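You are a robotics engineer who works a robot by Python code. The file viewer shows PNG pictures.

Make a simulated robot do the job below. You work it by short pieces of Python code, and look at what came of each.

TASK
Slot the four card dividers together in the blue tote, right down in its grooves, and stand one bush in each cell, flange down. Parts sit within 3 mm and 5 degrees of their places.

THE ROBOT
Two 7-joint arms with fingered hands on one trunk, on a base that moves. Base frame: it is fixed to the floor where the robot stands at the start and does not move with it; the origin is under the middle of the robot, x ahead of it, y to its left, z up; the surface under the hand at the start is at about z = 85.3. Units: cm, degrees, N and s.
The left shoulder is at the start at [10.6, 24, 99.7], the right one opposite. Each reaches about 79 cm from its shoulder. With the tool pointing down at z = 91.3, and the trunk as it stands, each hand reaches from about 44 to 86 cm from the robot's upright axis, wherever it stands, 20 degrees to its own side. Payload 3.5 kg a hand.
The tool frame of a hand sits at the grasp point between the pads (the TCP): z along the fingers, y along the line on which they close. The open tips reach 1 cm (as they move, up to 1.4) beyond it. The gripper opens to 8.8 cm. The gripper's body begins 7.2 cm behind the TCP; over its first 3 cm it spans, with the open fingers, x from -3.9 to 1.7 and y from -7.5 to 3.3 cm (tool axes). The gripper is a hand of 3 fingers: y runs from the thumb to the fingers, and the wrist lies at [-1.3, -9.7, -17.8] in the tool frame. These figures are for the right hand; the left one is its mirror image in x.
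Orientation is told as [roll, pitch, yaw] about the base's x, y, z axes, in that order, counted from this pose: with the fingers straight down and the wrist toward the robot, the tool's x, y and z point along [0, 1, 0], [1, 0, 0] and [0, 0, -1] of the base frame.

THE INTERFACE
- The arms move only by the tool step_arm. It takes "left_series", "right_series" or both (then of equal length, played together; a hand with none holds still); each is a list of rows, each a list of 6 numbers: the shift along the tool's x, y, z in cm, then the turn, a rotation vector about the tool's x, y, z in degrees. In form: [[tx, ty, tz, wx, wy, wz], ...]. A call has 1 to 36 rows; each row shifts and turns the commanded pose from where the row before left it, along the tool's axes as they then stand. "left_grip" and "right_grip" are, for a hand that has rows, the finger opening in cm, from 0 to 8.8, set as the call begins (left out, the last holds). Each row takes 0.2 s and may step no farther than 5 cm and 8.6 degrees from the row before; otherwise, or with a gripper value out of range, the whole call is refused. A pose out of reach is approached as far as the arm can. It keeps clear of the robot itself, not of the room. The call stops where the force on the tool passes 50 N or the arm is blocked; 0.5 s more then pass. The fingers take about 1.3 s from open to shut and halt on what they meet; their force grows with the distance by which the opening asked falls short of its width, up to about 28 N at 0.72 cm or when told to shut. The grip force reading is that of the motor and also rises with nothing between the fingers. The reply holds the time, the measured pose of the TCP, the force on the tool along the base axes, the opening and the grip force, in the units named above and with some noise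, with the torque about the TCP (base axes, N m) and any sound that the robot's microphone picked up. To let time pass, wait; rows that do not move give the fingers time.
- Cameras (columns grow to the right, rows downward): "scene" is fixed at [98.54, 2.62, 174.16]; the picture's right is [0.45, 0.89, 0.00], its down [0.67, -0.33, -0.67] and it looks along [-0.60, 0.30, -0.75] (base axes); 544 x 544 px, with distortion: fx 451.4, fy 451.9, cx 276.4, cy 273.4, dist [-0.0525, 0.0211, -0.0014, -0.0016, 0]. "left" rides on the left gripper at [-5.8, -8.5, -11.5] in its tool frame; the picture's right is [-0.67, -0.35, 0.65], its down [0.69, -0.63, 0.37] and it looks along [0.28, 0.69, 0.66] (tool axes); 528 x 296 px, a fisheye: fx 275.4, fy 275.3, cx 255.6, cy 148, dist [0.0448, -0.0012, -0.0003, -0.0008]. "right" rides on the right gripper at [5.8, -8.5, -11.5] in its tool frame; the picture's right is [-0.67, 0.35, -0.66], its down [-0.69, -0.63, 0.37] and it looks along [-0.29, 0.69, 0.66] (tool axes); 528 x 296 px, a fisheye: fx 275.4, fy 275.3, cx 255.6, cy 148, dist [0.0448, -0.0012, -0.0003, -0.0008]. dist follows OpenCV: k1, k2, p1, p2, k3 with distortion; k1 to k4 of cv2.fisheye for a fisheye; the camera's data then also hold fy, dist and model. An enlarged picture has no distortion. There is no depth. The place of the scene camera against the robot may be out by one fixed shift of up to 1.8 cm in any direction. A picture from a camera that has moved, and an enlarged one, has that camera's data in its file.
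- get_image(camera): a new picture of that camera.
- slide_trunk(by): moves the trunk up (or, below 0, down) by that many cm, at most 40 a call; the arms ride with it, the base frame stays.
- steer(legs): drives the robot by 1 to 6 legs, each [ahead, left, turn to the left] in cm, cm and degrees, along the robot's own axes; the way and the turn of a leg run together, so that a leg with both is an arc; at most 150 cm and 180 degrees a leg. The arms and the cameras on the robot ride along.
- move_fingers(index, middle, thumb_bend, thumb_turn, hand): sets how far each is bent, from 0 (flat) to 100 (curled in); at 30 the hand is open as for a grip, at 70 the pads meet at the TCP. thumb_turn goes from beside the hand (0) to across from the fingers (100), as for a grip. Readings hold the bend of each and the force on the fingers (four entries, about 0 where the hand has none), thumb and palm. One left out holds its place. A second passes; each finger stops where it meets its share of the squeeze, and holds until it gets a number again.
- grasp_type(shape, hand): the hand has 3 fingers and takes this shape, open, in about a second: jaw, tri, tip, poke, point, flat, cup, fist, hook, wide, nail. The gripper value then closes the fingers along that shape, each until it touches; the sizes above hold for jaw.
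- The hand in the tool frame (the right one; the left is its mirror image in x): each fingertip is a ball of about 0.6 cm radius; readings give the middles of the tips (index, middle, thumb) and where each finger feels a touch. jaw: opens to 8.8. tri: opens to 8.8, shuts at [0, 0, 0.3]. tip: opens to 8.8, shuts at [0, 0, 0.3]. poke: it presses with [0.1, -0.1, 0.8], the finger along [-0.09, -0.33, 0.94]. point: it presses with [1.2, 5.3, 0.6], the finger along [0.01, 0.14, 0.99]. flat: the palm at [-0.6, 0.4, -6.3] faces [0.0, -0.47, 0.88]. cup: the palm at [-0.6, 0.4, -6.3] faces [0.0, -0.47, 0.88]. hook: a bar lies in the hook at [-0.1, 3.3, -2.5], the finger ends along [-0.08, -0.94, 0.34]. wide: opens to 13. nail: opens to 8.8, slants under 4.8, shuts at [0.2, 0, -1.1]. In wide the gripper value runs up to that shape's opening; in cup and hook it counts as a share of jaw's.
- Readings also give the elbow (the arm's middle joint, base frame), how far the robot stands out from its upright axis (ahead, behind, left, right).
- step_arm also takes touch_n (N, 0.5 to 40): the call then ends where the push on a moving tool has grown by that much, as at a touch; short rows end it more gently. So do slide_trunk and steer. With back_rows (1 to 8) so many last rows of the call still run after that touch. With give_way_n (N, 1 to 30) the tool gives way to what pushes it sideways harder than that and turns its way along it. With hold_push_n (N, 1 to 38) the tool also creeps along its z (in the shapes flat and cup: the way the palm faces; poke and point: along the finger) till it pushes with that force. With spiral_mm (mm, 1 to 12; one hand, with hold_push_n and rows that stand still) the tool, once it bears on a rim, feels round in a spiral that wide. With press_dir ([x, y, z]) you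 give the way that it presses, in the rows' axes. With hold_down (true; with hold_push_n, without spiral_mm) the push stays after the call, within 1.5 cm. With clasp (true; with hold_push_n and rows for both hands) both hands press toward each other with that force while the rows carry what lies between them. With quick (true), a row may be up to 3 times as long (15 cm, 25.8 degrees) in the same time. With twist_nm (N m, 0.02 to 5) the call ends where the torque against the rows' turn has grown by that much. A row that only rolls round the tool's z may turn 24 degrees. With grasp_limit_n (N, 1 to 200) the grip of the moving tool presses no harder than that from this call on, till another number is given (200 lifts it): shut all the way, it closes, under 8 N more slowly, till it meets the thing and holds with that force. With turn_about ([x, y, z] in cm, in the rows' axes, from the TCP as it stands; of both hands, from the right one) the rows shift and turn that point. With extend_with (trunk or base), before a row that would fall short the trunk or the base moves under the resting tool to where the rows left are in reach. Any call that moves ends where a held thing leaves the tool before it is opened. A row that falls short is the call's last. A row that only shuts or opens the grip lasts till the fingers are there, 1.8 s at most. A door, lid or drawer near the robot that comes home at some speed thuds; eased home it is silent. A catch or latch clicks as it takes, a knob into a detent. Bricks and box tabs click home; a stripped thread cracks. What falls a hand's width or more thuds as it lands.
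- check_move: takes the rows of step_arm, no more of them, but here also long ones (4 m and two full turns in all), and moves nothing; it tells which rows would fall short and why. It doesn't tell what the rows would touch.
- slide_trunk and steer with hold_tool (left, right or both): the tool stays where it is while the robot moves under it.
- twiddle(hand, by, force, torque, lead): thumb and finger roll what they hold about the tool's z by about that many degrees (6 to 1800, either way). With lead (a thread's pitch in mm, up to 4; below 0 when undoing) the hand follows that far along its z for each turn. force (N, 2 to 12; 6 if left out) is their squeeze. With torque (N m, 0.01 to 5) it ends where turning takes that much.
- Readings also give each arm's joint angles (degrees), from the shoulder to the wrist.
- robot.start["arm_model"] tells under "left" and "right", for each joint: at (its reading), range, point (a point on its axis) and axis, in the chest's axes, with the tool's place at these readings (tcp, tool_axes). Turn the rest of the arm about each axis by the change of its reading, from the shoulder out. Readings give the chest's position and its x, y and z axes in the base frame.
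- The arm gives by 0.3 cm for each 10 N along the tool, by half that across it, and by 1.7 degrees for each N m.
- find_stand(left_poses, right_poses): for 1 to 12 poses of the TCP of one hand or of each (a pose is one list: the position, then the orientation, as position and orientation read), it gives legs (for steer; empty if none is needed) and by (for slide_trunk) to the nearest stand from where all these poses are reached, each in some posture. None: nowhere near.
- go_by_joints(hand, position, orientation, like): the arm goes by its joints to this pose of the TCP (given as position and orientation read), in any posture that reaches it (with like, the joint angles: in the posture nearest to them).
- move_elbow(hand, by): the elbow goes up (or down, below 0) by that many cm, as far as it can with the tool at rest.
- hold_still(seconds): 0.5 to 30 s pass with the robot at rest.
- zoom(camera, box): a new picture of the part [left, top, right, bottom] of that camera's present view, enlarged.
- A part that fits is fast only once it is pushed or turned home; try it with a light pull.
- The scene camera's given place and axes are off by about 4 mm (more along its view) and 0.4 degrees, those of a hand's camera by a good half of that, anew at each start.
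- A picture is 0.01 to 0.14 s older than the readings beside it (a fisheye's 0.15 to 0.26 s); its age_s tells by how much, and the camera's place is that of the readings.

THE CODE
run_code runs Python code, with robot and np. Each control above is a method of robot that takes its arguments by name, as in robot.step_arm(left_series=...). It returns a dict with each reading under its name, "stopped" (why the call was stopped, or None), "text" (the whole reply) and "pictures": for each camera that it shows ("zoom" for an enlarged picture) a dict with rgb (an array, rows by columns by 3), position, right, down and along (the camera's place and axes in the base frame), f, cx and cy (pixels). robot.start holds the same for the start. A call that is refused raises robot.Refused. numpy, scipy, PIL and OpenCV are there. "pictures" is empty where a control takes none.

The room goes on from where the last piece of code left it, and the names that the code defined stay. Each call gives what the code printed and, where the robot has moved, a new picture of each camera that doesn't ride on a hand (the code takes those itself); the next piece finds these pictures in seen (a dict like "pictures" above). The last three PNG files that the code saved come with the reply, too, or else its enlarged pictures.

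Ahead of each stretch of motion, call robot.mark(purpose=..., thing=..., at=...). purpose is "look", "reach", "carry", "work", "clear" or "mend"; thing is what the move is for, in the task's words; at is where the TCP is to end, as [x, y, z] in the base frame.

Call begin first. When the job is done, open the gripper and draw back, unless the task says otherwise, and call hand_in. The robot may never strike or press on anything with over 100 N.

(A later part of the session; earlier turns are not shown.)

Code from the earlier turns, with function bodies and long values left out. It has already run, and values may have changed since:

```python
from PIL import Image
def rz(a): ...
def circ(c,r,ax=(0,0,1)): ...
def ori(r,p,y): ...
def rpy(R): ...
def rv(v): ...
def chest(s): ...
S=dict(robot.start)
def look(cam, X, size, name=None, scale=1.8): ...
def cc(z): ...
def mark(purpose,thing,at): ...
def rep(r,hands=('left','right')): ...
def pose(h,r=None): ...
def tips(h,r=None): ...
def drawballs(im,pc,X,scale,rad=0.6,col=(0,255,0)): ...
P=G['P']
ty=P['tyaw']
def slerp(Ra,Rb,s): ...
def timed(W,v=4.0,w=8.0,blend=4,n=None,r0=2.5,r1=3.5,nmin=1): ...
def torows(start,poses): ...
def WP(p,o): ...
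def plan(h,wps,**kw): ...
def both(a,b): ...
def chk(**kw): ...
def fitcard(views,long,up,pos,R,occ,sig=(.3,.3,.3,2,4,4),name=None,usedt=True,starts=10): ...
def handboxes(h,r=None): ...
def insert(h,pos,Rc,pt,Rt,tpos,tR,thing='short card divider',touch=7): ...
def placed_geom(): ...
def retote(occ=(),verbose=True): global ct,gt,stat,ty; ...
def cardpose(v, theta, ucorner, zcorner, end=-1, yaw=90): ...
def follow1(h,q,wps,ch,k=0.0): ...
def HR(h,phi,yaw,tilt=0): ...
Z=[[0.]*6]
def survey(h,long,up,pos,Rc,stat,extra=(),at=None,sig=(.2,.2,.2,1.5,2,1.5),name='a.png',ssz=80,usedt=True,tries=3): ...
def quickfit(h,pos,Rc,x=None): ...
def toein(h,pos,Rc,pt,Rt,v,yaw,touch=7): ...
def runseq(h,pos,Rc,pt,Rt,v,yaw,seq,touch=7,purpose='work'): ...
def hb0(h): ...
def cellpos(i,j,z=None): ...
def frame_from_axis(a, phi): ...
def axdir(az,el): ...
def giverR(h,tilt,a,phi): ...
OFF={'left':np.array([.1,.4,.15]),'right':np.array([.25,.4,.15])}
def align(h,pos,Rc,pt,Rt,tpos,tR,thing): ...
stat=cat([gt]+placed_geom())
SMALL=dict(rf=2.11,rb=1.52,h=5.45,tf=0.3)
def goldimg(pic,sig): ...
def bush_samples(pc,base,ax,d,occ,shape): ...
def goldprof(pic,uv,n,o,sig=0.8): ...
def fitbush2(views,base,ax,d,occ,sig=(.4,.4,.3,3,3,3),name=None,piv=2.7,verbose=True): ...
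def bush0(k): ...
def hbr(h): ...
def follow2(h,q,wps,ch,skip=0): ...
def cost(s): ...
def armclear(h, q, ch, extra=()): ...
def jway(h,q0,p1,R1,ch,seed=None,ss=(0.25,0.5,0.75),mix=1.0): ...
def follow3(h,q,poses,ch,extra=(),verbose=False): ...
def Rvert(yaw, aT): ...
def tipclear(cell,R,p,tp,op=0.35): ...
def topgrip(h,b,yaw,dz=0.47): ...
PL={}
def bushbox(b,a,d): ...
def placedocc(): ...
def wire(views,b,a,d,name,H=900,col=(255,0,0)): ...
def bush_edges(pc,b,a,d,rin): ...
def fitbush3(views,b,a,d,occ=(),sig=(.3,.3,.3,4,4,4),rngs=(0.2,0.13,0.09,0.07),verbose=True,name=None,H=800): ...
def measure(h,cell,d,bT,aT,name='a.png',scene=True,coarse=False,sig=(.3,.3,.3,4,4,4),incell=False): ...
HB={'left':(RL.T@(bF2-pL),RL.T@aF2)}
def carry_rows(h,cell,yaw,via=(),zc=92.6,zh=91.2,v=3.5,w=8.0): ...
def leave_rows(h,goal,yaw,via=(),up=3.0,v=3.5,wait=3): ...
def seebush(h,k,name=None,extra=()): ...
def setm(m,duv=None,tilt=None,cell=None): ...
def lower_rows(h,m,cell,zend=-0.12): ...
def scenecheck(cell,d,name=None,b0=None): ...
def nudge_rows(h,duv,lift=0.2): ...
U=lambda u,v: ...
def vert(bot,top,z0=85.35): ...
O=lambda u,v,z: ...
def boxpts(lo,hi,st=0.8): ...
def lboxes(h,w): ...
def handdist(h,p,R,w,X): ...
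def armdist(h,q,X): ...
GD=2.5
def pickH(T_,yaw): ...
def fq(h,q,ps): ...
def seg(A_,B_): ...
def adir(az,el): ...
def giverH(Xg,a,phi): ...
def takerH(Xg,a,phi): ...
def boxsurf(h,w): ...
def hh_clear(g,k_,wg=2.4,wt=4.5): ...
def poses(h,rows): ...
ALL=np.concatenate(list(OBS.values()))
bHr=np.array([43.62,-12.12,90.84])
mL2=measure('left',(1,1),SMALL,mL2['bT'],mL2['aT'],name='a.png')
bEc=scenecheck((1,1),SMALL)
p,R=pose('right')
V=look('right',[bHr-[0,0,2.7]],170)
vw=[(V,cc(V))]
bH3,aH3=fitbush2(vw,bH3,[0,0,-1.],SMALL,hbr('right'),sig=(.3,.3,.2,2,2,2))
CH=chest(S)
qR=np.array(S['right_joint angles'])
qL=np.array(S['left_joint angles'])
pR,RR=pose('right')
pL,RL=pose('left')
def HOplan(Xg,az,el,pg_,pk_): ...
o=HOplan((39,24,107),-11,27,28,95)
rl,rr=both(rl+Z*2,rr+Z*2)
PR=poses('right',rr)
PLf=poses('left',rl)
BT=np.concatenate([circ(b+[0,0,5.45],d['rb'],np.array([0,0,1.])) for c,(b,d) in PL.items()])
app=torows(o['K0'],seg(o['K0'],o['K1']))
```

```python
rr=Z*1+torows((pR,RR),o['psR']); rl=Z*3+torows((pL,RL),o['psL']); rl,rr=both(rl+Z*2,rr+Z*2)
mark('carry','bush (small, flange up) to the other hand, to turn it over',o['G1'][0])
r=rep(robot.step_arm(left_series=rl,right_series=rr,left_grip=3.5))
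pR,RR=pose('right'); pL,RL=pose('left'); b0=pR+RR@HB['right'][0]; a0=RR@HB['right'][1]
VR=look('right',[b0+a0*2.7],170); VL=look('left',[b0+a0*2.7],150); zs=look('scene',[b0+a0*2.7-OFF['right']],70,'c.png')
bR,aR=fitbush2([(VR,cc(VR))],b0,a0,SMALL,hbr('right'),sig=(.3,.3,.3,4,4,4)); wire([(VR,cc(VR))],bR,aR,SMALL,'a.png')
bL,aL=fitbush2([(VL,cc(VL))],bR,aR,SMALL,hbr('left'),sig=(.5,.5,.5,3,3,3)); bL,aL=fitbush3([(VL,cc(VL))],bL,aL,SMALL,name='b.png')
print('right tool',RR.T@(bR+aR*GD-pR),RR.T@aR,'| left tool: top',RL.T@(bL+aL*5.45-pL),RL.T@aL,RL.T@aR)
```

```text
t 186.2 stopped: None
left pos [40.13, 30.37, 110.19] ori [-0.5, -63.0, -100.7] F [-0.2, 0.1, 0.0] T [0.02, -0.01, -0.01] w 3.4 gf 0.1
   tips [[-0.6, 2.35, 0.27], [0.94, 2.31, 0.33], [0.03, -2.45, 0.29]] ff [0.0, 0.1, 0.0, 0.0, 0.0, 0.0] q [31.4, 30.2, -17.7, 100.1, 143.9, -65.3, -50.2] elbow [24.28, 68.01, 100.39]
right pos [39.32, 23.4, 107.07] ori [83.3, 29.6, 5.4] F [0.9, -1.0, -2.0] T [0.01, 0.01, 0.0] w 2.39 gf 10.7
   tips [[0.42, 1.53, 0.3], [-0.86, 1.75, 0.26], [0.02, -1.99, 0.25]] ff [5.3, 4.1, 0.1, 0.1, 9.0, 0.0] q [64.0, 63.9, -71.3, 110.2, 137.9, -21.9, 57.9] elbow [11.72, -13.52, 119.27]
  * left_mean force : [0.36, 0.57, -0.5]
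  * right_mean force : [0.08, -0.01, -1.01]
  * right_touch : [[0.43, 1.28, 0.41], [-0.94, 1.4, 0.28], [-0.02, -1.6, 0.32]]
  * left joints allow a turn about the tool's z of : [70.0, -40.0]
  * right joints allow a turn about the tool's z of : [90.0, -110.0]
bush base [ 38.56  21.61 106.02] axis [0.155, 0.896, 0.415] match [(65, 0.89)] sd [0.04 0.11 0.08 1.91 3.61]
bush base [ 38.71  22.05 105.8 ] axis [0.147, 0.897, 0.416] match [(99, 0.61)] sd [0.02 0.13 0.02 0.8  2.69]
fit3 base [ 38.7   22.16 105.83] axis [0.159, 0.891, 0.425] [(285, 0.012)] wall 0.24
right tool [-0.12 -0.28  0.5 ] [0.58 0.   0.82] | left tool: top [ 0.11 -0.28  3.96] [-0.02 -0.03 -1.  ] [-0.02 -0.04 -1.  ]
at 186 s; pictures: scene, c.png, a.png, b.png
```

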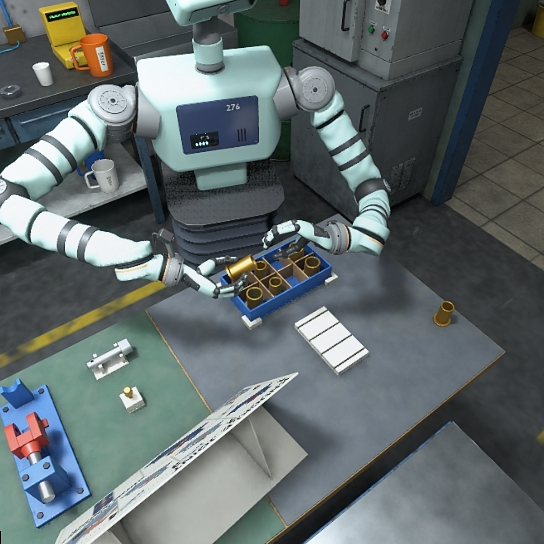

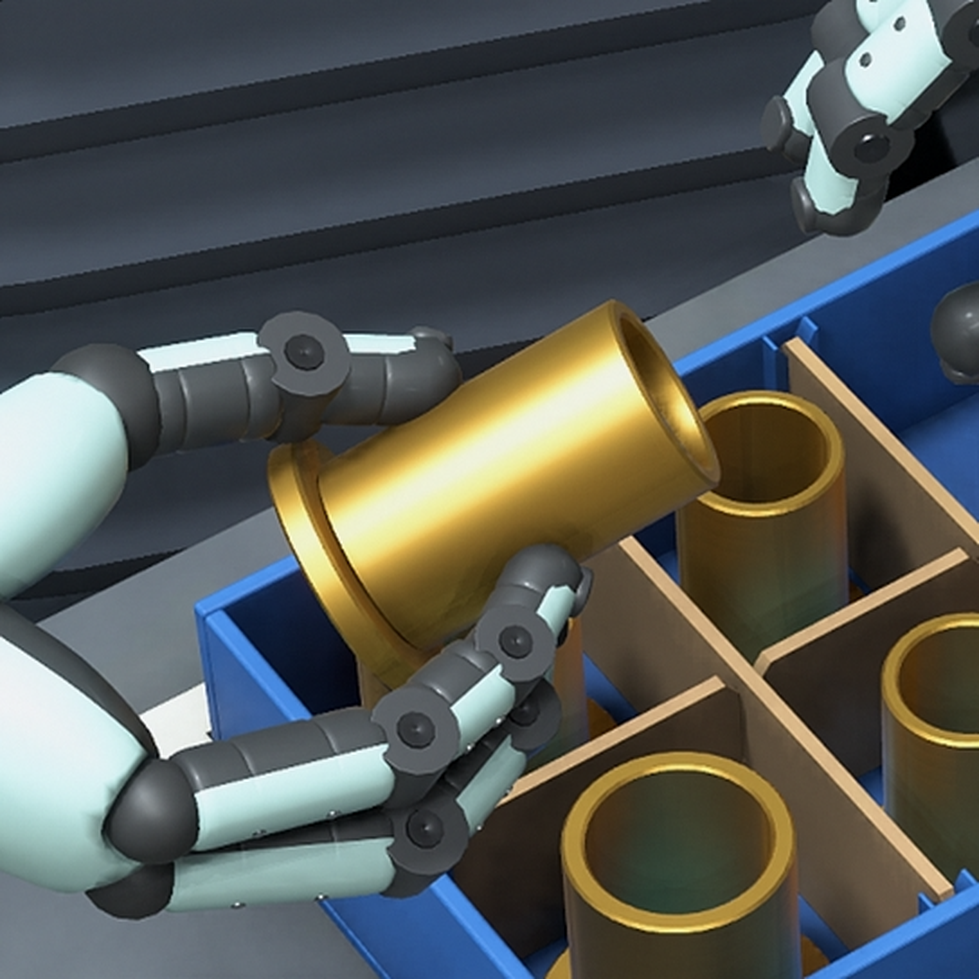

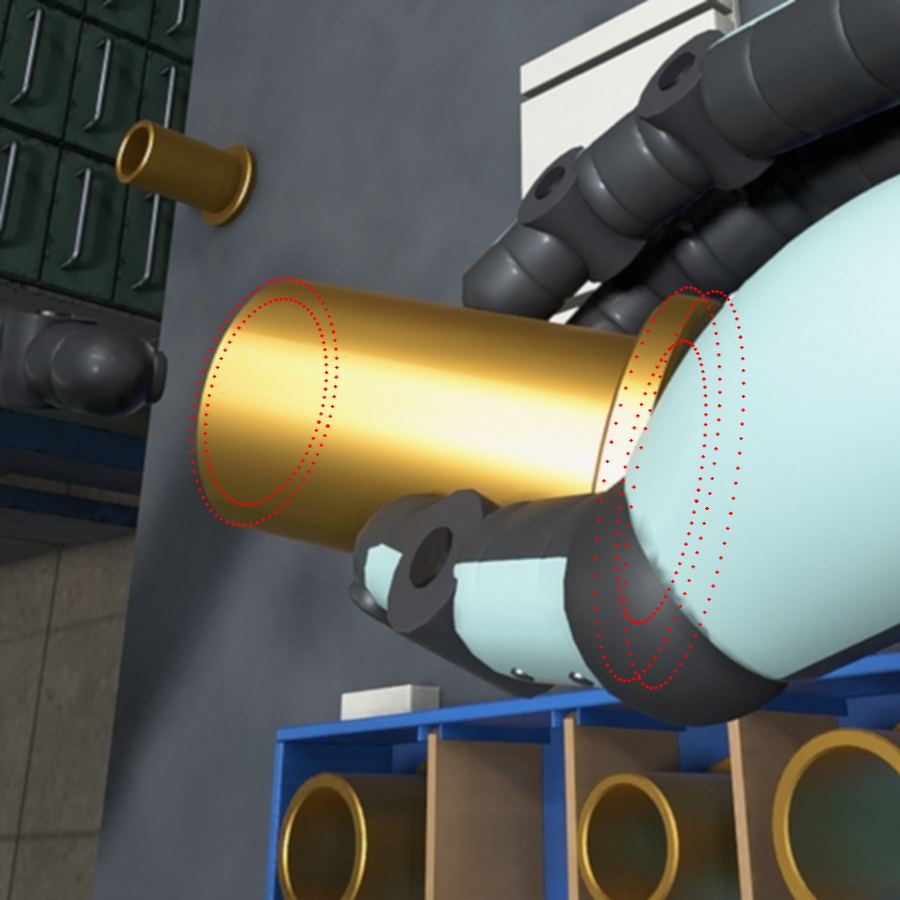

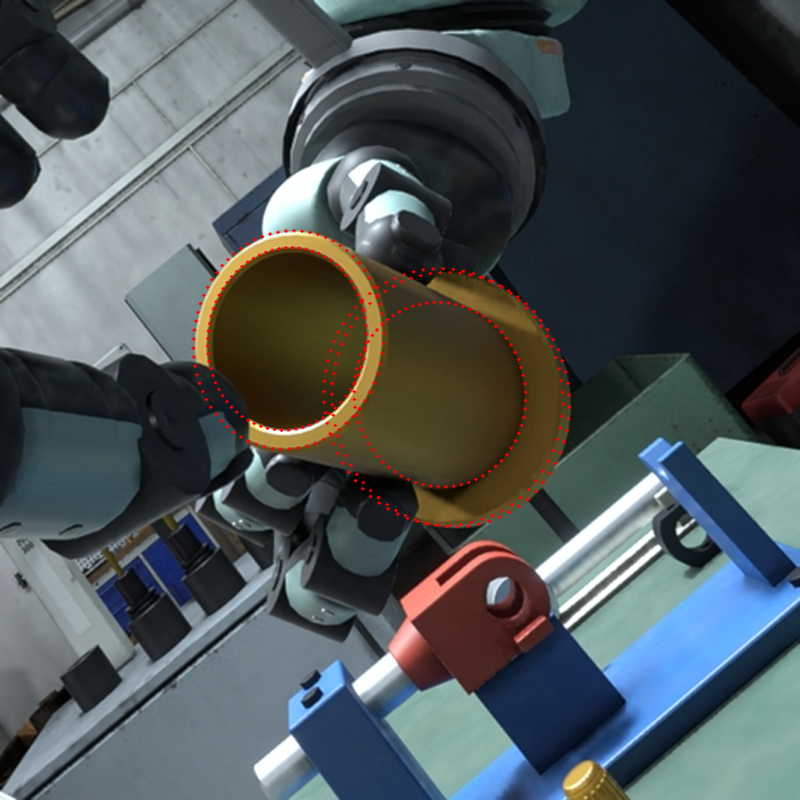

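```python
top=np.array([0.11,-0.28,4.05]); dT=top-np.array([0.15,-0.05,-0.5]); 
wv=np.cross(-RL[:,2],aL); M=rv(np.degrees(wv)*0.7)
goal=pL+RL@dT
rl=Z*1+plan('left',[(pL+RL@(dT*[1,1,0.4]),M@RL),(goal,M@RL)],v=0.9,blend=1,r0=2,r1=2.5)+Z*2; print(len(rl))
if chk(left_series=rl):
    mark('reach','bush (small) in the right hand',goal)
    r=rep(robot.step_arm(left_series=rl,left_grip=4.5,touch_n=4))
    pL,RL=pose('left'); VL=look('left',[bL+aL*2.7],170)
    bL2,aL2=fitbush2([(VL,cc(VL))],bL,aL,SMALL,hbr('left'),sig=(.3,.3,.3,2,2,2)); bL2,aL2=fitbush3([(VL,cc(VL))],bL2,aL2,SMALL,name='b.png')
    print('left tool: top',RL.T@(bL2+aL2*5.45-pL),RL.T@aL2)
    zs=look('scene',[bR+aR*4-OFF['right']],70,'c.png'); VR=look('right',[bR+aR*4],170,'a.png')
```

```text
11
t 189.4 stopped: None
left pos [39.37, 26.53, 107.96] ori [0.5, -64.3, -100.7] F [0.0, 0.1, 0.9] T [0.01, 0.01, 0.02] w 4.39 gf 0.0
   tips [[-0.51, 2.85, 0.29], [0.9, 2.84, 0.29], [0.05, -2.91, 0.32]] ff [0.0, 0.0, 0.0, 0.0, 0.1, 0.1] q [30.9, 23.8, -20.5, 97.5, 138.7, -62.5, -54.4] elbow [23.54, 64.62, 98.71]
right pos [39.32, 23.38, 107.07] ori [83.2, 29.5, 5.3] F [-0.6, 0.4, -1.3] T [0.01, 0.0, -0.01] w 2.39 gf 11.6
   tips [[0.6, 1.59, 0.36], [-0.98, 1.67, 0.35], [0.02, -1.99, 0.25]] ff [4.7, 5.1, 0.0, 0.1, 9.4, 0.0] q [64.0, 63.9, -71.3, 110.1, 137.8, -21.9, 57.9] elbow [11.72, -13.52, 119.27]
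  * left_mean force : [0.07, -0.26, -0.24]
  * right_mean force : [0.14, -0.04, -1.41]
  * right_touch : [[0.43, 1.2, 0.44], [-0.98, 1.42, 0.18], [-0.06, -1.66, 0.3]]
  * left joints allow a turn about the tool's z of : [210.0, -40.0]
bush base [ 38.78  22.18 105.92] axis [0.141, 0.913, 0.384] match [(69, 0.77)] sd [0.02 0.16 0.03 0.87 1.83]
fit3 base [ 38.79  22.08 105.93] axis [0.148, 0.909, 0.39] [(311, 0.012)] wall 0.22
left tool: top [ 0.13 -0.14 -0.53] [-0.01 -0.05 -1.  ]
at 189 s; pictures: scene, b.png, c.png, a.png
```

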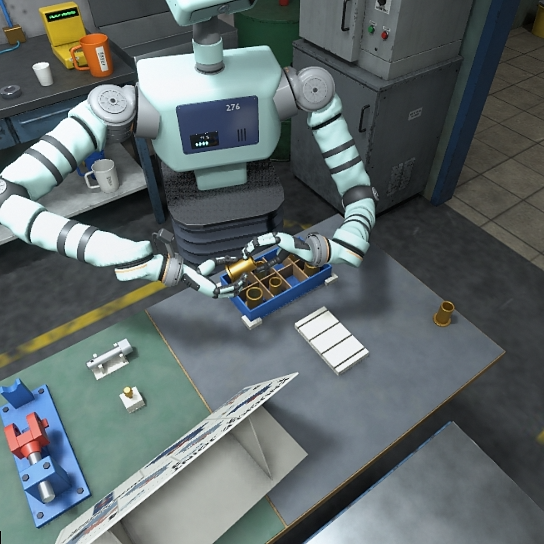

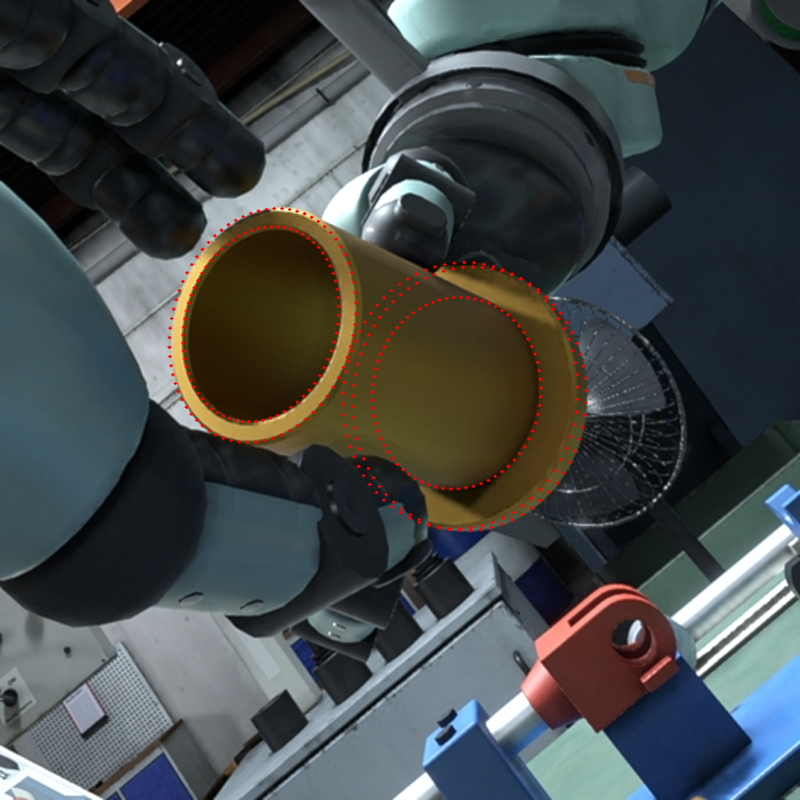

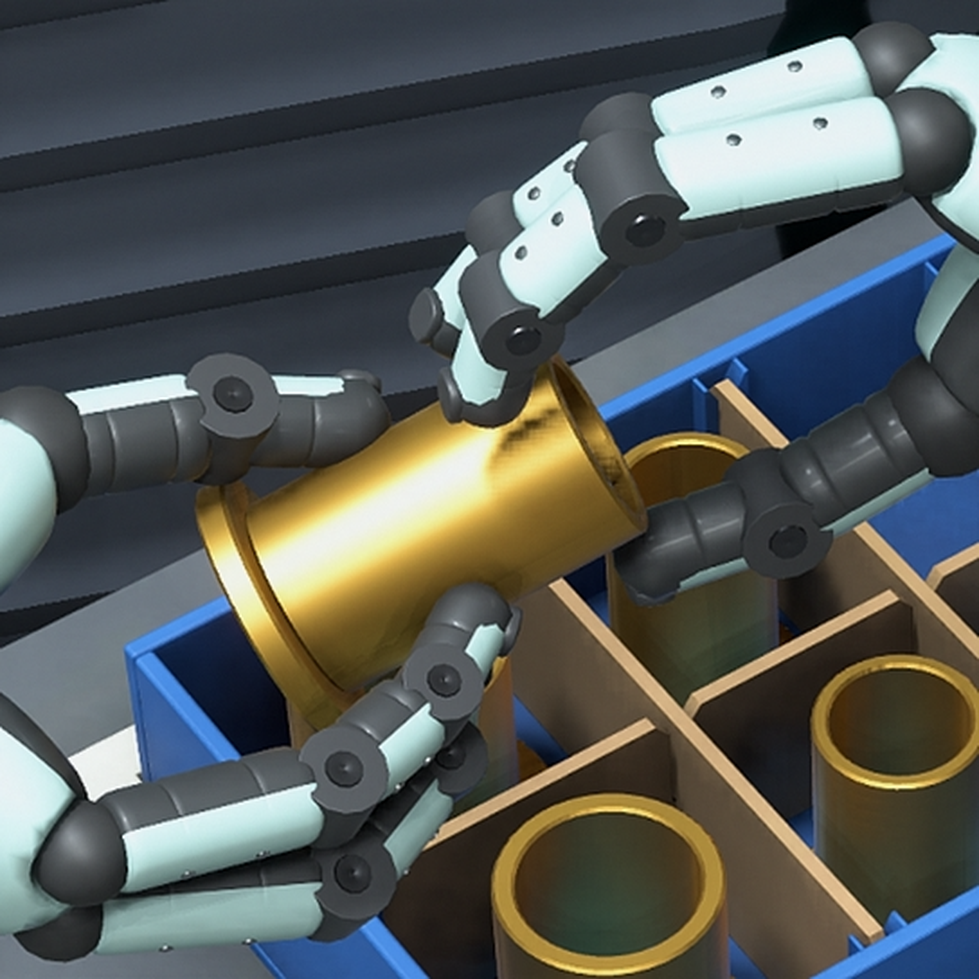

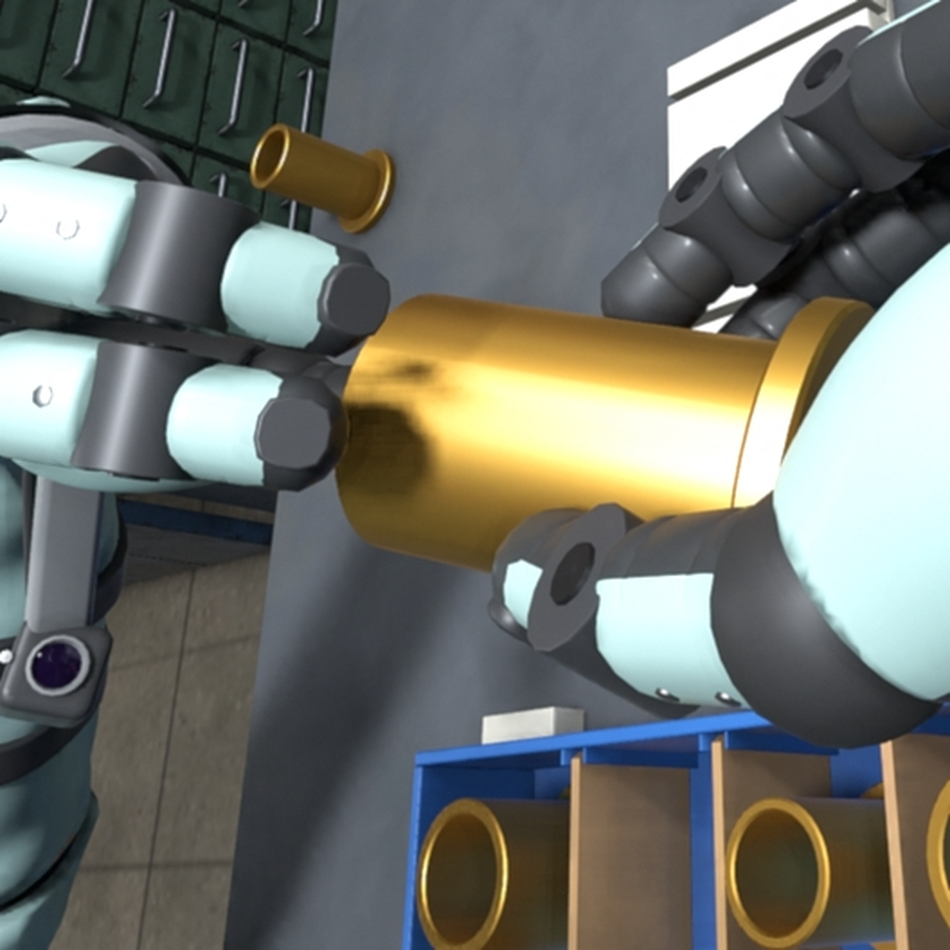

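```python
zs=look('scene',[bR+aR*4-OFF['right']],70); pcs=cc(zs)
bS,aS=fitbush2([(zs,pcs)],bL2-OFF['left'],aL2,SMALL,handboxes('left')[:4]+handboxes('right')[:4],sig=(.4,.4,.2,2,2,2)); bS,aS=fitbush3([(zs,pcs)],bS,aS,SMALL,sig=(.2,.2,.1,2,2,2))
wire([(zs,pcs)],bS,aS,SMALL,'a.png',H=979); im=np.array(Image.open('a.png')); off=(bL2+aL2*5.45)-(bS+aS*5.45); print('offset by the bush end',off)
drawballs(im,pcs,tips('left')-off,979/zs['rgb'].shape[0]); Image.fromarray(im).save('a.png')
```

```text
bush base [ 38.09  21.4  105.77] axis [0.192, 0.892, 0.409] match [(59, 0.8)] sd [0.15 0.06 0.17 0.83 1.83]
fit3 base [ 38.39  21.38 105.95] axis [0.169, 0.895, 0.414] [(284, 0.023)] wall 0.3
offset by the bush end [ 0.28  0.78 -0.14]
at 189 s; pictures: a.png
```

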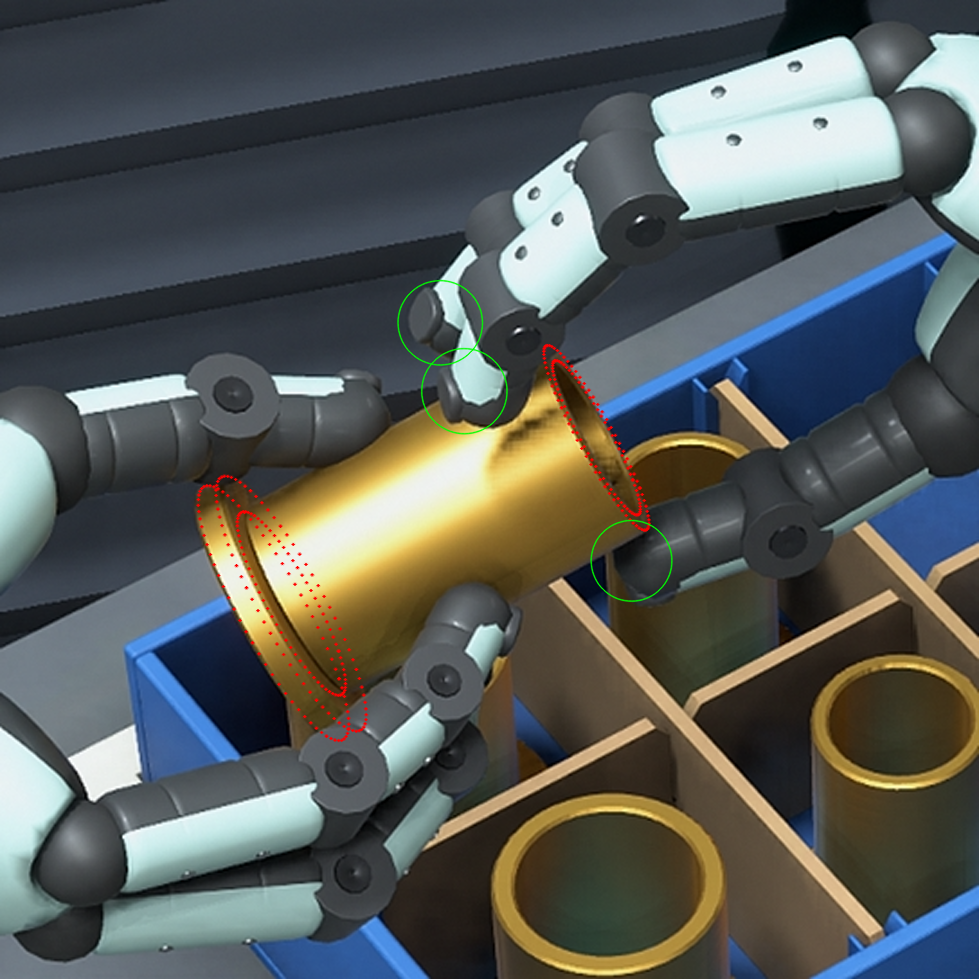

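```python
rl=[[0,-0.06,0.3,-1.0,0,0]]+Z*6
print('axis after the turn',rv(np.array([-1.0,0,0])).T@(RL.T@aL2))
mark('reach','bush (small) in the right hand',pL+RL@[0,0,0.3])
r=rep(robot.step_arm(left_series=rl,left_grip=0,grasp_limit_n=13))
pL,RL=pose('left'); VL=look('left',[bL+aL*2.7],170)
bL3,aL3=fitbush3([(VL,cc(VL))],bL2,aL2,SMALL,name='b.png',rngs=(0.3,0.2,0.13,0.09,0.07)); print('left tool: top',RL.T@(bL3+aL3*5.45-pL),RL.T@aL3)
zs=look('scene',[bR+aR*4-OFF['right']],70,'c.png')
```

```text
axis after the turn [-0.01 -0.03 -1.  ]
t 191.2 stopped: None
left pos [39.28, 26.29, 107.61] ori [0.8, -65.3, -100.9] F [-0.6, -0.4, -0.1] T [0.03, 0.01, 0.0] w 2.38 gf 13.1
   tips [[-0.48, 1.78, 0.3], [1.0, 1.75, 0.25], [0.08, -1.8, 0.17]] ff [8.0, 4.2, 0.0, 0.0, 12.3, 0.0] q [30.4, 22.7, -20.3, 96.8, 139.3, -63.0, -55.7] elbow [23.31, 64.34, 98.72]
right pos [39.32, 23.38, 107.09] ori [83.3, 29.5, 5.3] F [0.6, -0.5, -0.9] T [-0.02, 0.01, 0.02] w 2.38 gf 10.7
   tips [[0.6, 1.59, 0.36], [-0.98, 1.67, 0.35], [0.02, -1.99, 0.25]] ff [5.1, 4.9, 0.1, 0.0, 9.4, 0.0] q [64.0, 63.9, -71.3, 110.2, 137.8, -21.9, 57.8] elbow [11.72, -13.52, 119.27]
  * left_mean force : [-0.26, -0.12, 0.22]
  * left_touch : [[-0.37, 1.5, 0.26], [0.74, 1.48, 0.3], [-0.06, -1.48, 0.21]]
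  * right_mean force : [0.0, -0.02, -1.27]
  * right_touch : [[0.54, 1.2, 0.39], [-1.04, 1.48, 0.23], [0.03, -1.62, 0.23]]
  * left joints allow a turn about the tool's z of : [210.0, -40.0]
fit3 base [ 38.69  22.03 105.95] axis [0.164, 0.896, 0.412] [(263, 0.018)] wall 0.22
left tool: top [ 0.19  0.25 -0.85] [ 0.01 -0.01 -1.  ]
at 191 s; pictures: scene, b.png, c.png
```

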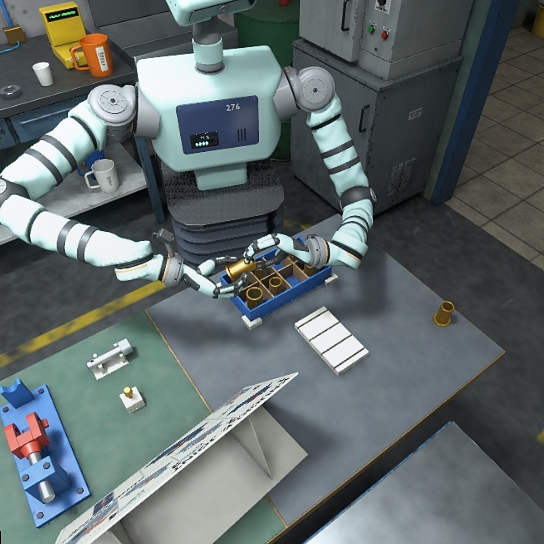

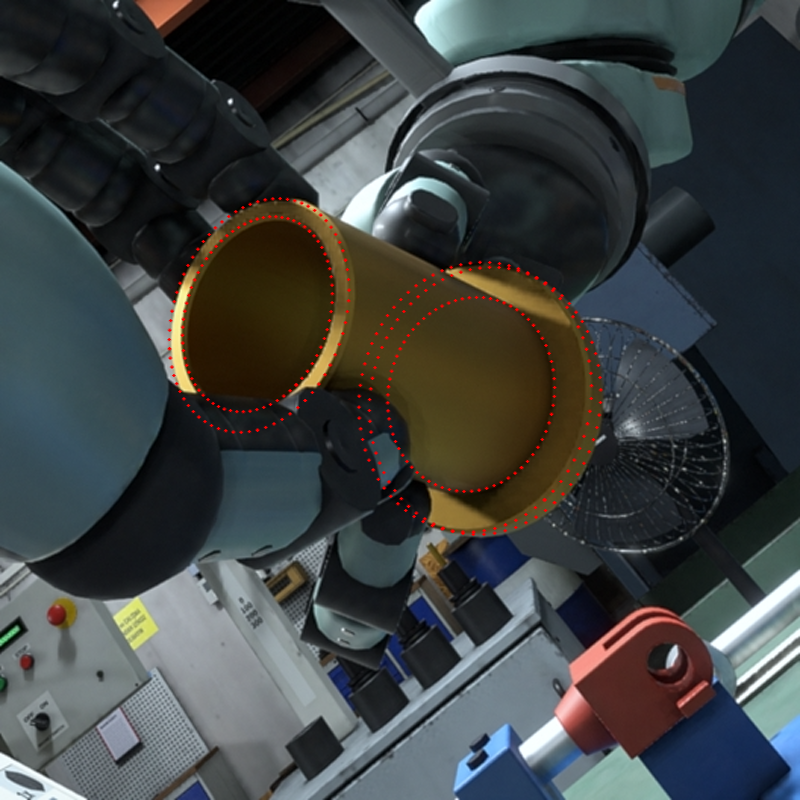

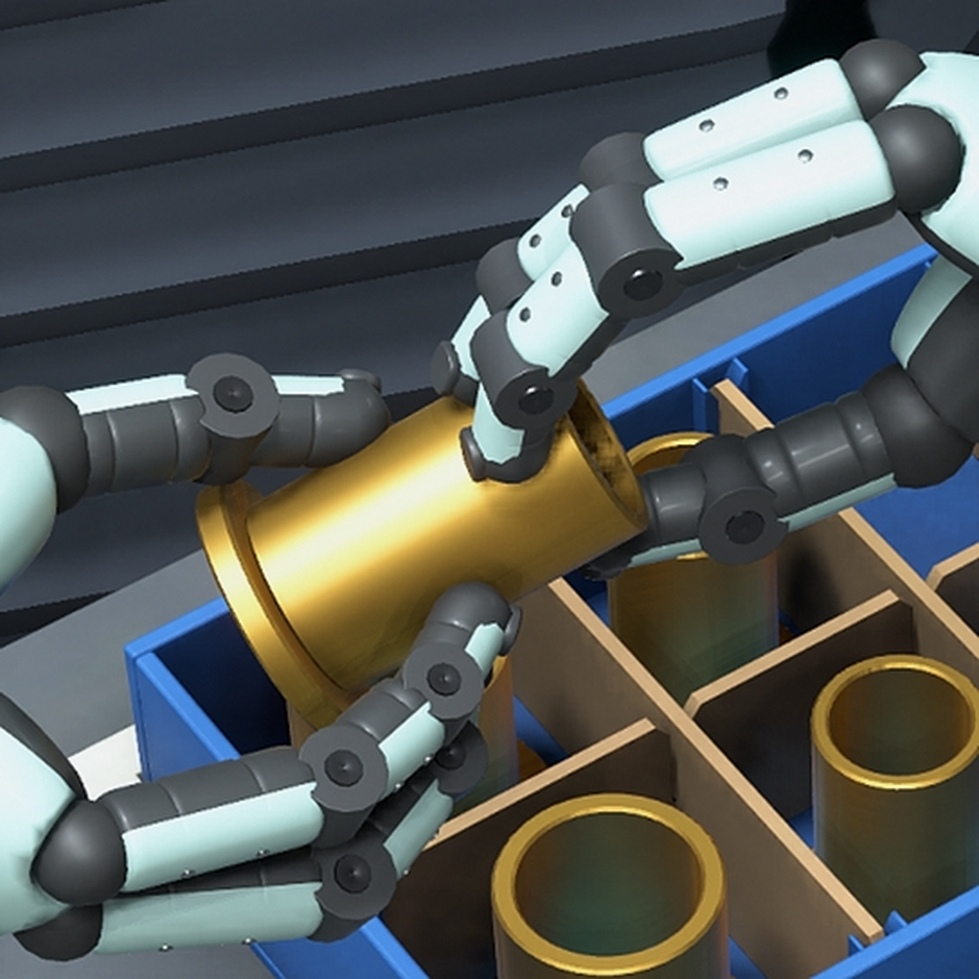

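```python
pR,RR=pose('right'); pL,RL=pose('left'); qR=np.array(S['right_joint angles']); qL=np.array(S['left_joint angles'])
HB['left']=(np.array([0.17,0.05,-0.68+5.45]),np.array([0.0,0.0,-1.]))
rest=(np.array([39,7,108.]),ori(50,10,5))
psR=timed([(pR,RR),(pR-RR[:,2]*6,RR),rest],v=3,w=8,blend=2.5,r0=3,r1=3.5); print(follow3('right',qR,psR,CH)[0])
Rg=Rvert(-138,HB['left'][1]); OFF['left']=np.array([0.4,0.3,0.33]); pg=cellpos(1,2,91.4)-Rg@HB['left'][0]+OFF['left']
psL=timed([(pL,RL),(pL+aL3*2.5,RL),(pg+[0,0,3.5],Rg),(pg,Rg)],v=3,w=7,blend=2.5,r0=3,r1=3.5); print(follow3('left',qL,psL,CH)[0])
rr=Z*3+torows((pR,RR),psR); rl=Z*6+torows((pL,RL),psL); rl,rr=both(rl+Z*2,rr+Z*2); print(len(rl))
PR=poses('right',rr); PLf=poses('left',rl)
def heldpts(p,R,h='left'): b=p+R@HB[h][0]; a=R@HB[h][1]; return np.concatenate([circ(b,2.11,a),circ(b+a*0.35,2.11,a),circ(b+a*3,1.52,a)])
print('bush-right',[round(float(handdist('right',*a_,5.8,heldpts(*b_))),1) for a_,b_ in zip(PR,PLf)])
print('held-bushes',[round(float(np.linalg.norm((heldpts(p,R)-OFF['left'])[:,None]-BT[None],axis=2).min()),1) for p,R in PLf])
print('held low z',[round(float((heldpts(p,R)-OFF['left'])[:,2].min()),1) for p,R in PLf])
ok=chk(left_series=rl,right_series=rr); print(ok)
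```

```text
{'m': 16, 'clear': 24.9, 'e': 0.0, 'jump': 6, 'tot': 32, 'n': 10, 'q': [60.0, 79.0, -58.0, 102.0, 140.0, -50.0, 36.0]}
{'m': 21, 'clear': 11.7, 'e': 0.0, 'jump': 4, 'tot': 44, 'n': 16, 'q': [50.0, 50.0, -47.0, 112.0, 132.0, -99.0, -33.0]}
24
bush-right [0.8, 0.8, 0.8, 0.8, 0.9, 2.2, 5.0, 7.9, 11.3, 14.5, 17.4, 19.8, 21.8, 23.5, 25.2, 27.0, 28.7, 30.4, 31.8, 32.9, 33.4, 33.6, 33.6, 33.6]
held-bushes [13.4, 13.4, 13.4, 13.4, 13.4, 13.4, 13.5, 13.6, 12.6, 11.4, 10.4, 9.5, 8.7, 7.6, 6.8, 6.1, 5.8, 5.1, 4.3, 2.7, 1.9, 1.8, 1.8, 1.8]
held low z [103.4, 103.4, 103.4, 103.4, 103.4, 103.4, 103.6, 104.1, 103.4, 102.4, 101.4, 100.4, 99.5, 98.6, 97.8, 97.1, 96.4, 95.7, 95.0, 93.2, 91.9, 91.4, 91.4, 91.4]
True
at 191 s; pictures: scene
```

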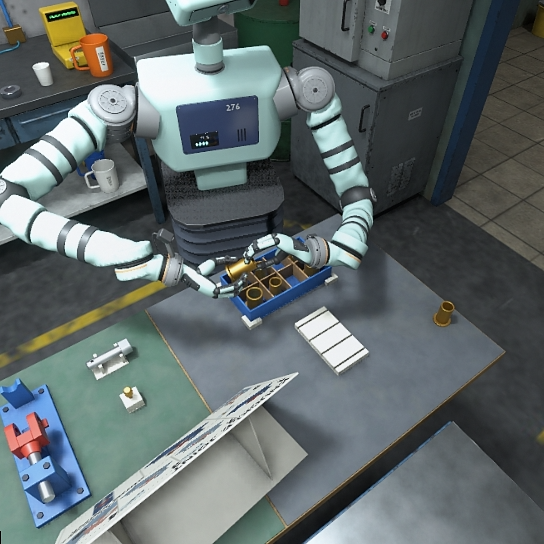

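```python
mark('carry','bush (small, now flange down) to its middle cell',pg)
r=rep(robot.step_arm(left_series=rl,right_series=rr,right_grip=5.9))
mL=measure('left',(1,2),SMALL,*HB['left'],name='a.png',coarse=True,sig=(.4,.4,.3,5,5,5))
mL=measure('left',(1,2),SMALL,mL['bT'],mL['aT'],name='a.png')
scenecheck((1,1),SMALL)
```

```text
t 197.2 stopped: None
left pos [32.54, 40.27, 96.8] ori [-0.2, 0.1, -138.1] F [0.1, 0.2, -1.4] T [-0.02, 0.03, 0.0] w 2.28 gf 13.2
   tips [[-0.48, 1.78, 0.3], [0.93, 1.68, 0.27], [-0.07, -1.93, 0.3]] ff [8.7, 3.9, 0.0, 0.1, 11.3, 0.0] q [49.7, 50.5, -47.1, 112.9, 132.1, -99.3, -32.1] elbow [30.18, 72.48, 111.08]
right pos [38.8, 7.26, 108.0] ori [49.8, 9.8, 4.9] F [-0.3, -1.0, 0.3] T [-0.01, -0.04, 0.03] w 6.0 gf 0.1
   tips [[0.5, 3.5, 0.46], [-0.89, 3.46, 0.33], [-0.02, -3.69, 0.22]] ff [0.1, 0.0, 0.0, 0.0, 0.0, 0.0] q [57.1, 78.9, -54.1, 103.3, 137.4, -50.9, 38.0] elbow [4.84, -17.29, 122.49]
  * left_mean force : [-0.02, -0.17, -1.68]
  * left_touch : [[-0.44, 1.53, 0.3], [0.58, 1.4, 0.3], [-0.09, -1.42, 0.23]]
  * right_mean force : [-0.19, 0.12, -0.01]
  * left joints allow a turn about the tool's z of : [210.0, -130.0]
  * right joints allow a turn about the tool's z of : [100.0, -70.0]
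reported - true [0.33 0.2  0.22] turn [-0.15  0.05 -0.02]
bush base [32.1  39.81 91.75] axis [0.066, 0.012, 0.998] match [(80, 0.54), (96, 0.67)] sd [0.01 0.02 0.02 0.55 0.2 ]
fit3 base [32.12 39.84 91.89] axis [0.034, -0.002, 0.999] [(176, 0.029), (338, 0.018)] wall 0.28
bush - cell (u,v,z) [0.01 0.19 6.28] tilt (u,v) deg [ 1.9 -0.4] in tool: top [ 0.24  0.09 -0.76] axis [0.019, -0.028, -0.999]
reported - true [0.33 0.2  0.22] turn [-0.16  0.05 -0.01]
fit3 base [32.12 39.83 91.89] axis [0.033, -0.001, 0.999] [(171, 0.029), (341, 0.018)] wall 0.28
bush - cell (u,v,z) [0.01 0.19 6.28] tilt (u,v) deg [ 1.8 -0.3] in tool: top [ 0.24  0.09 -0.76] axis [0.018, -0.028, -0.999]
(1, 1) off the middle (u,v) [-0.04 -0.05]
at 197 s; pictures: scene, a.png
```

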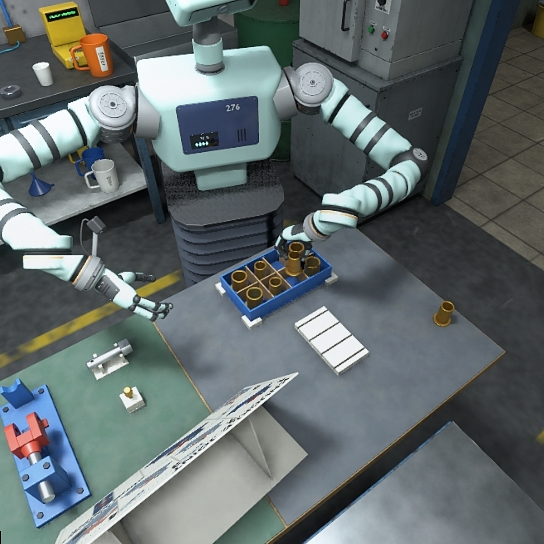

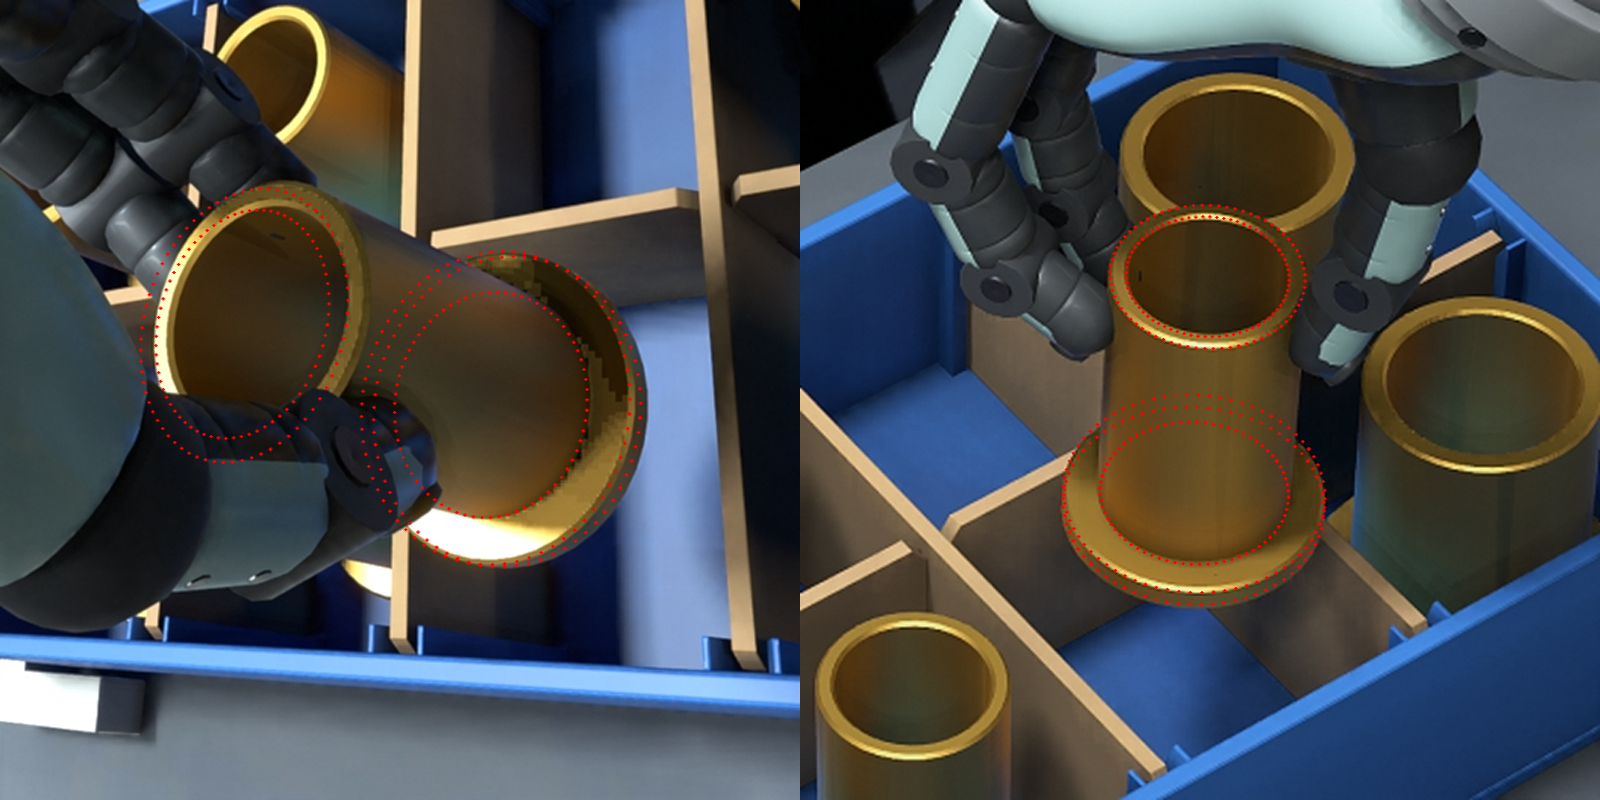

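```python
sc=mL['views'][1][1]['position']; dr=(mL['b']-sc)/np.linalg.norm(mL['b']-sc)
for s in (0.15,0.25,0.35):
    b_,a_=fitbush3(mL['views'],mL['b']+dr*s,mL['a'],SMALL,list(stat[1]),rngs=(0.13,0.1,0.09,0.07),name='a.png' if s==0.25 else None)
    print(((b_-cellpos(1,2))@rz(ty)).round(2),np.degrees((a_@rz(ty))[:2]).round(1),(mL['Rt'].T@(b_+a_*5.45-mL['pt'])).round(2))
    if s==0.25: bb,aa=b_,a_
```

```text
fit3 base [32.07 39.84 91.77] axis [0.018, 0.009, 1.0] [(231, 0.018), (336, 0.023)] wall 0.25
[-0.03  0.2   6.16] [1.1 0.4] [ 0.11  0.14 -0.64]
fit3 base [32.07 39.84 91.77] axis [0.019, 0.009, 1.0] [(237, 0.023), (338, 0.023)] wall 0.25
[-0.03  0.2   6.16] [1.1 0.3] [ 0.11  0.14 -0.63]
fit3 base [32.04 39.86 91.72] axis [0.022, 0.012, 1.0] [(208, 0.023), (343, 0.018)] wall 0.27
[-0.06  0.22  6.11] [1.4 0.5] [ 0.08  0.13 -0.59]
at 197 s; pictures: a.png
```

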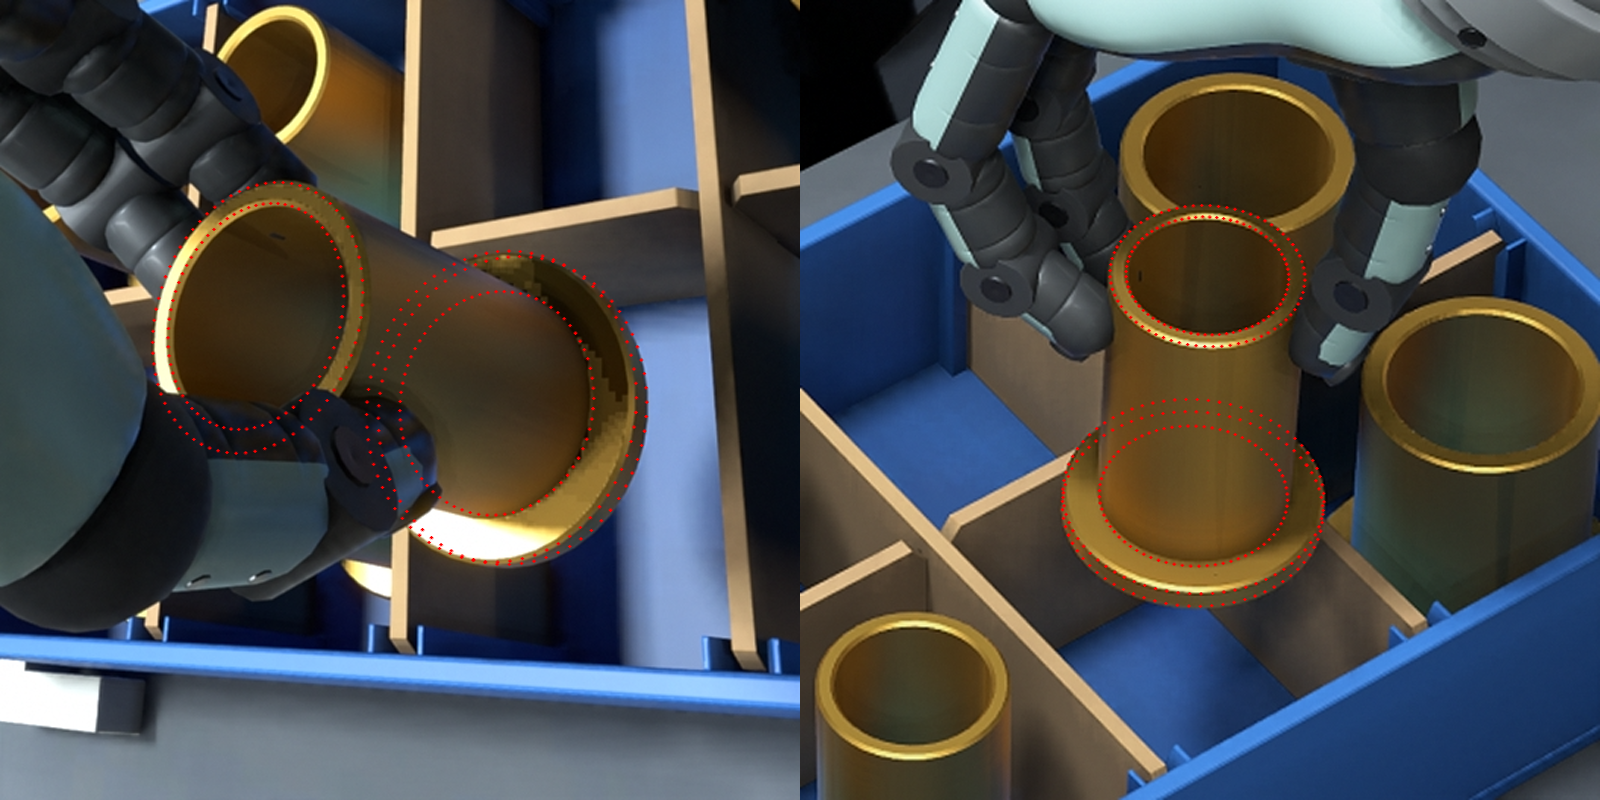

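```python
mL['b'],mL['a']=bb,aa; mL=setm(mL)
def lower_rows(h,m,cell,zend=-0.12):
    b,a,pt,Rt=m['b'],m['a'],m['pt'],m['Rt']; w=np.cross(a,[0,0,1.]); s=np.linalg.norm(w); th=np.degrees(np.arcsin(s))
    M=rv(w/s*th) if th>0.8 else np.eye(3)
    def at(z): return cellpos(*cell,z)+M@(pt-b),M@Rt
    ps=timed([(pt,Rt),at(90.5),at(P['fl']+0.35)],v=0.7,r0=2,r1=2,blend=0.2)+[at(P['fl']+z) for z in (0.2,0.06,zend)]
    return torows((pt,Rt),ps),ps[-1][0]+(m['p']-pt)
rl,end=lower_rows('left',mL,(1,2),zend=-0.1); print(len(rl),end)
if chk(left_series=rl):
    mark('carry','bush (small) into its middle cell',end)
    r=rep(robot.step_arm(left_series=rl+Z*2,touch_n=4.5),('left',))
    mL2=measure('left',(1,2),SMALL,mL['bT'],mL['aT'],name='a.png'); bHc=scenecheck((1,2),SMALL,'b.png')
```

```text
14 [32.51 40.03 90.54]
t 201.2 stopped: None
left pos [32.41, 39.89, 90.65] ori [0.1, 1.2, -138.3] F [1.4, -0.3, 1.1] T [-0.02, -0.02, -0.02] w 2.29 gf 13.0
   tips [[-0.48, 1.66, 0.28], [0.93, 1.68, 0.27], [-0.01, -1.96, 0.25]] ff [8.6, 5.0, 0.0, 0.0, 12.2, 0.1] q [44.0, 46.3, -49.4, 108.7, 122.6, -96.9, -37.8] elbow [28.69, 71.69, 107.56]
  * left_mean force : [0.24, 0.14, 0.96]
  * left_touch : [[-0.37, 1.43, 0.21], [0.71, 1.36, 0.3], [0.06, -1.53, 0.31]]
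  * right_mean force : [-0.15, -0.08, -0.01]
  * left joints allow a turn about the tool's z of : [200.0, -170.0]
reported - true [0.33 0.23 0.2 ] turn [ 0.03  0.2  -0.08]
fit3 base [32.19 39.29 85.66] axis [0.003, 0.031, 1.0] [(140, 0.018), (171, 0.018)] wall 0.24
bush - cell (u,v,z) [ 0.   -0.36  0.05] tilt (u,v) deg [0.5 1.7] in tool: top [ 0.24  0.02 -0.66] axis [-0.016, -0.046, -0.999]
(1, 2) off the middle (u,v) [ 0.03 -0.15]
at 201 s; pictures: scene, a.png, b.png
```

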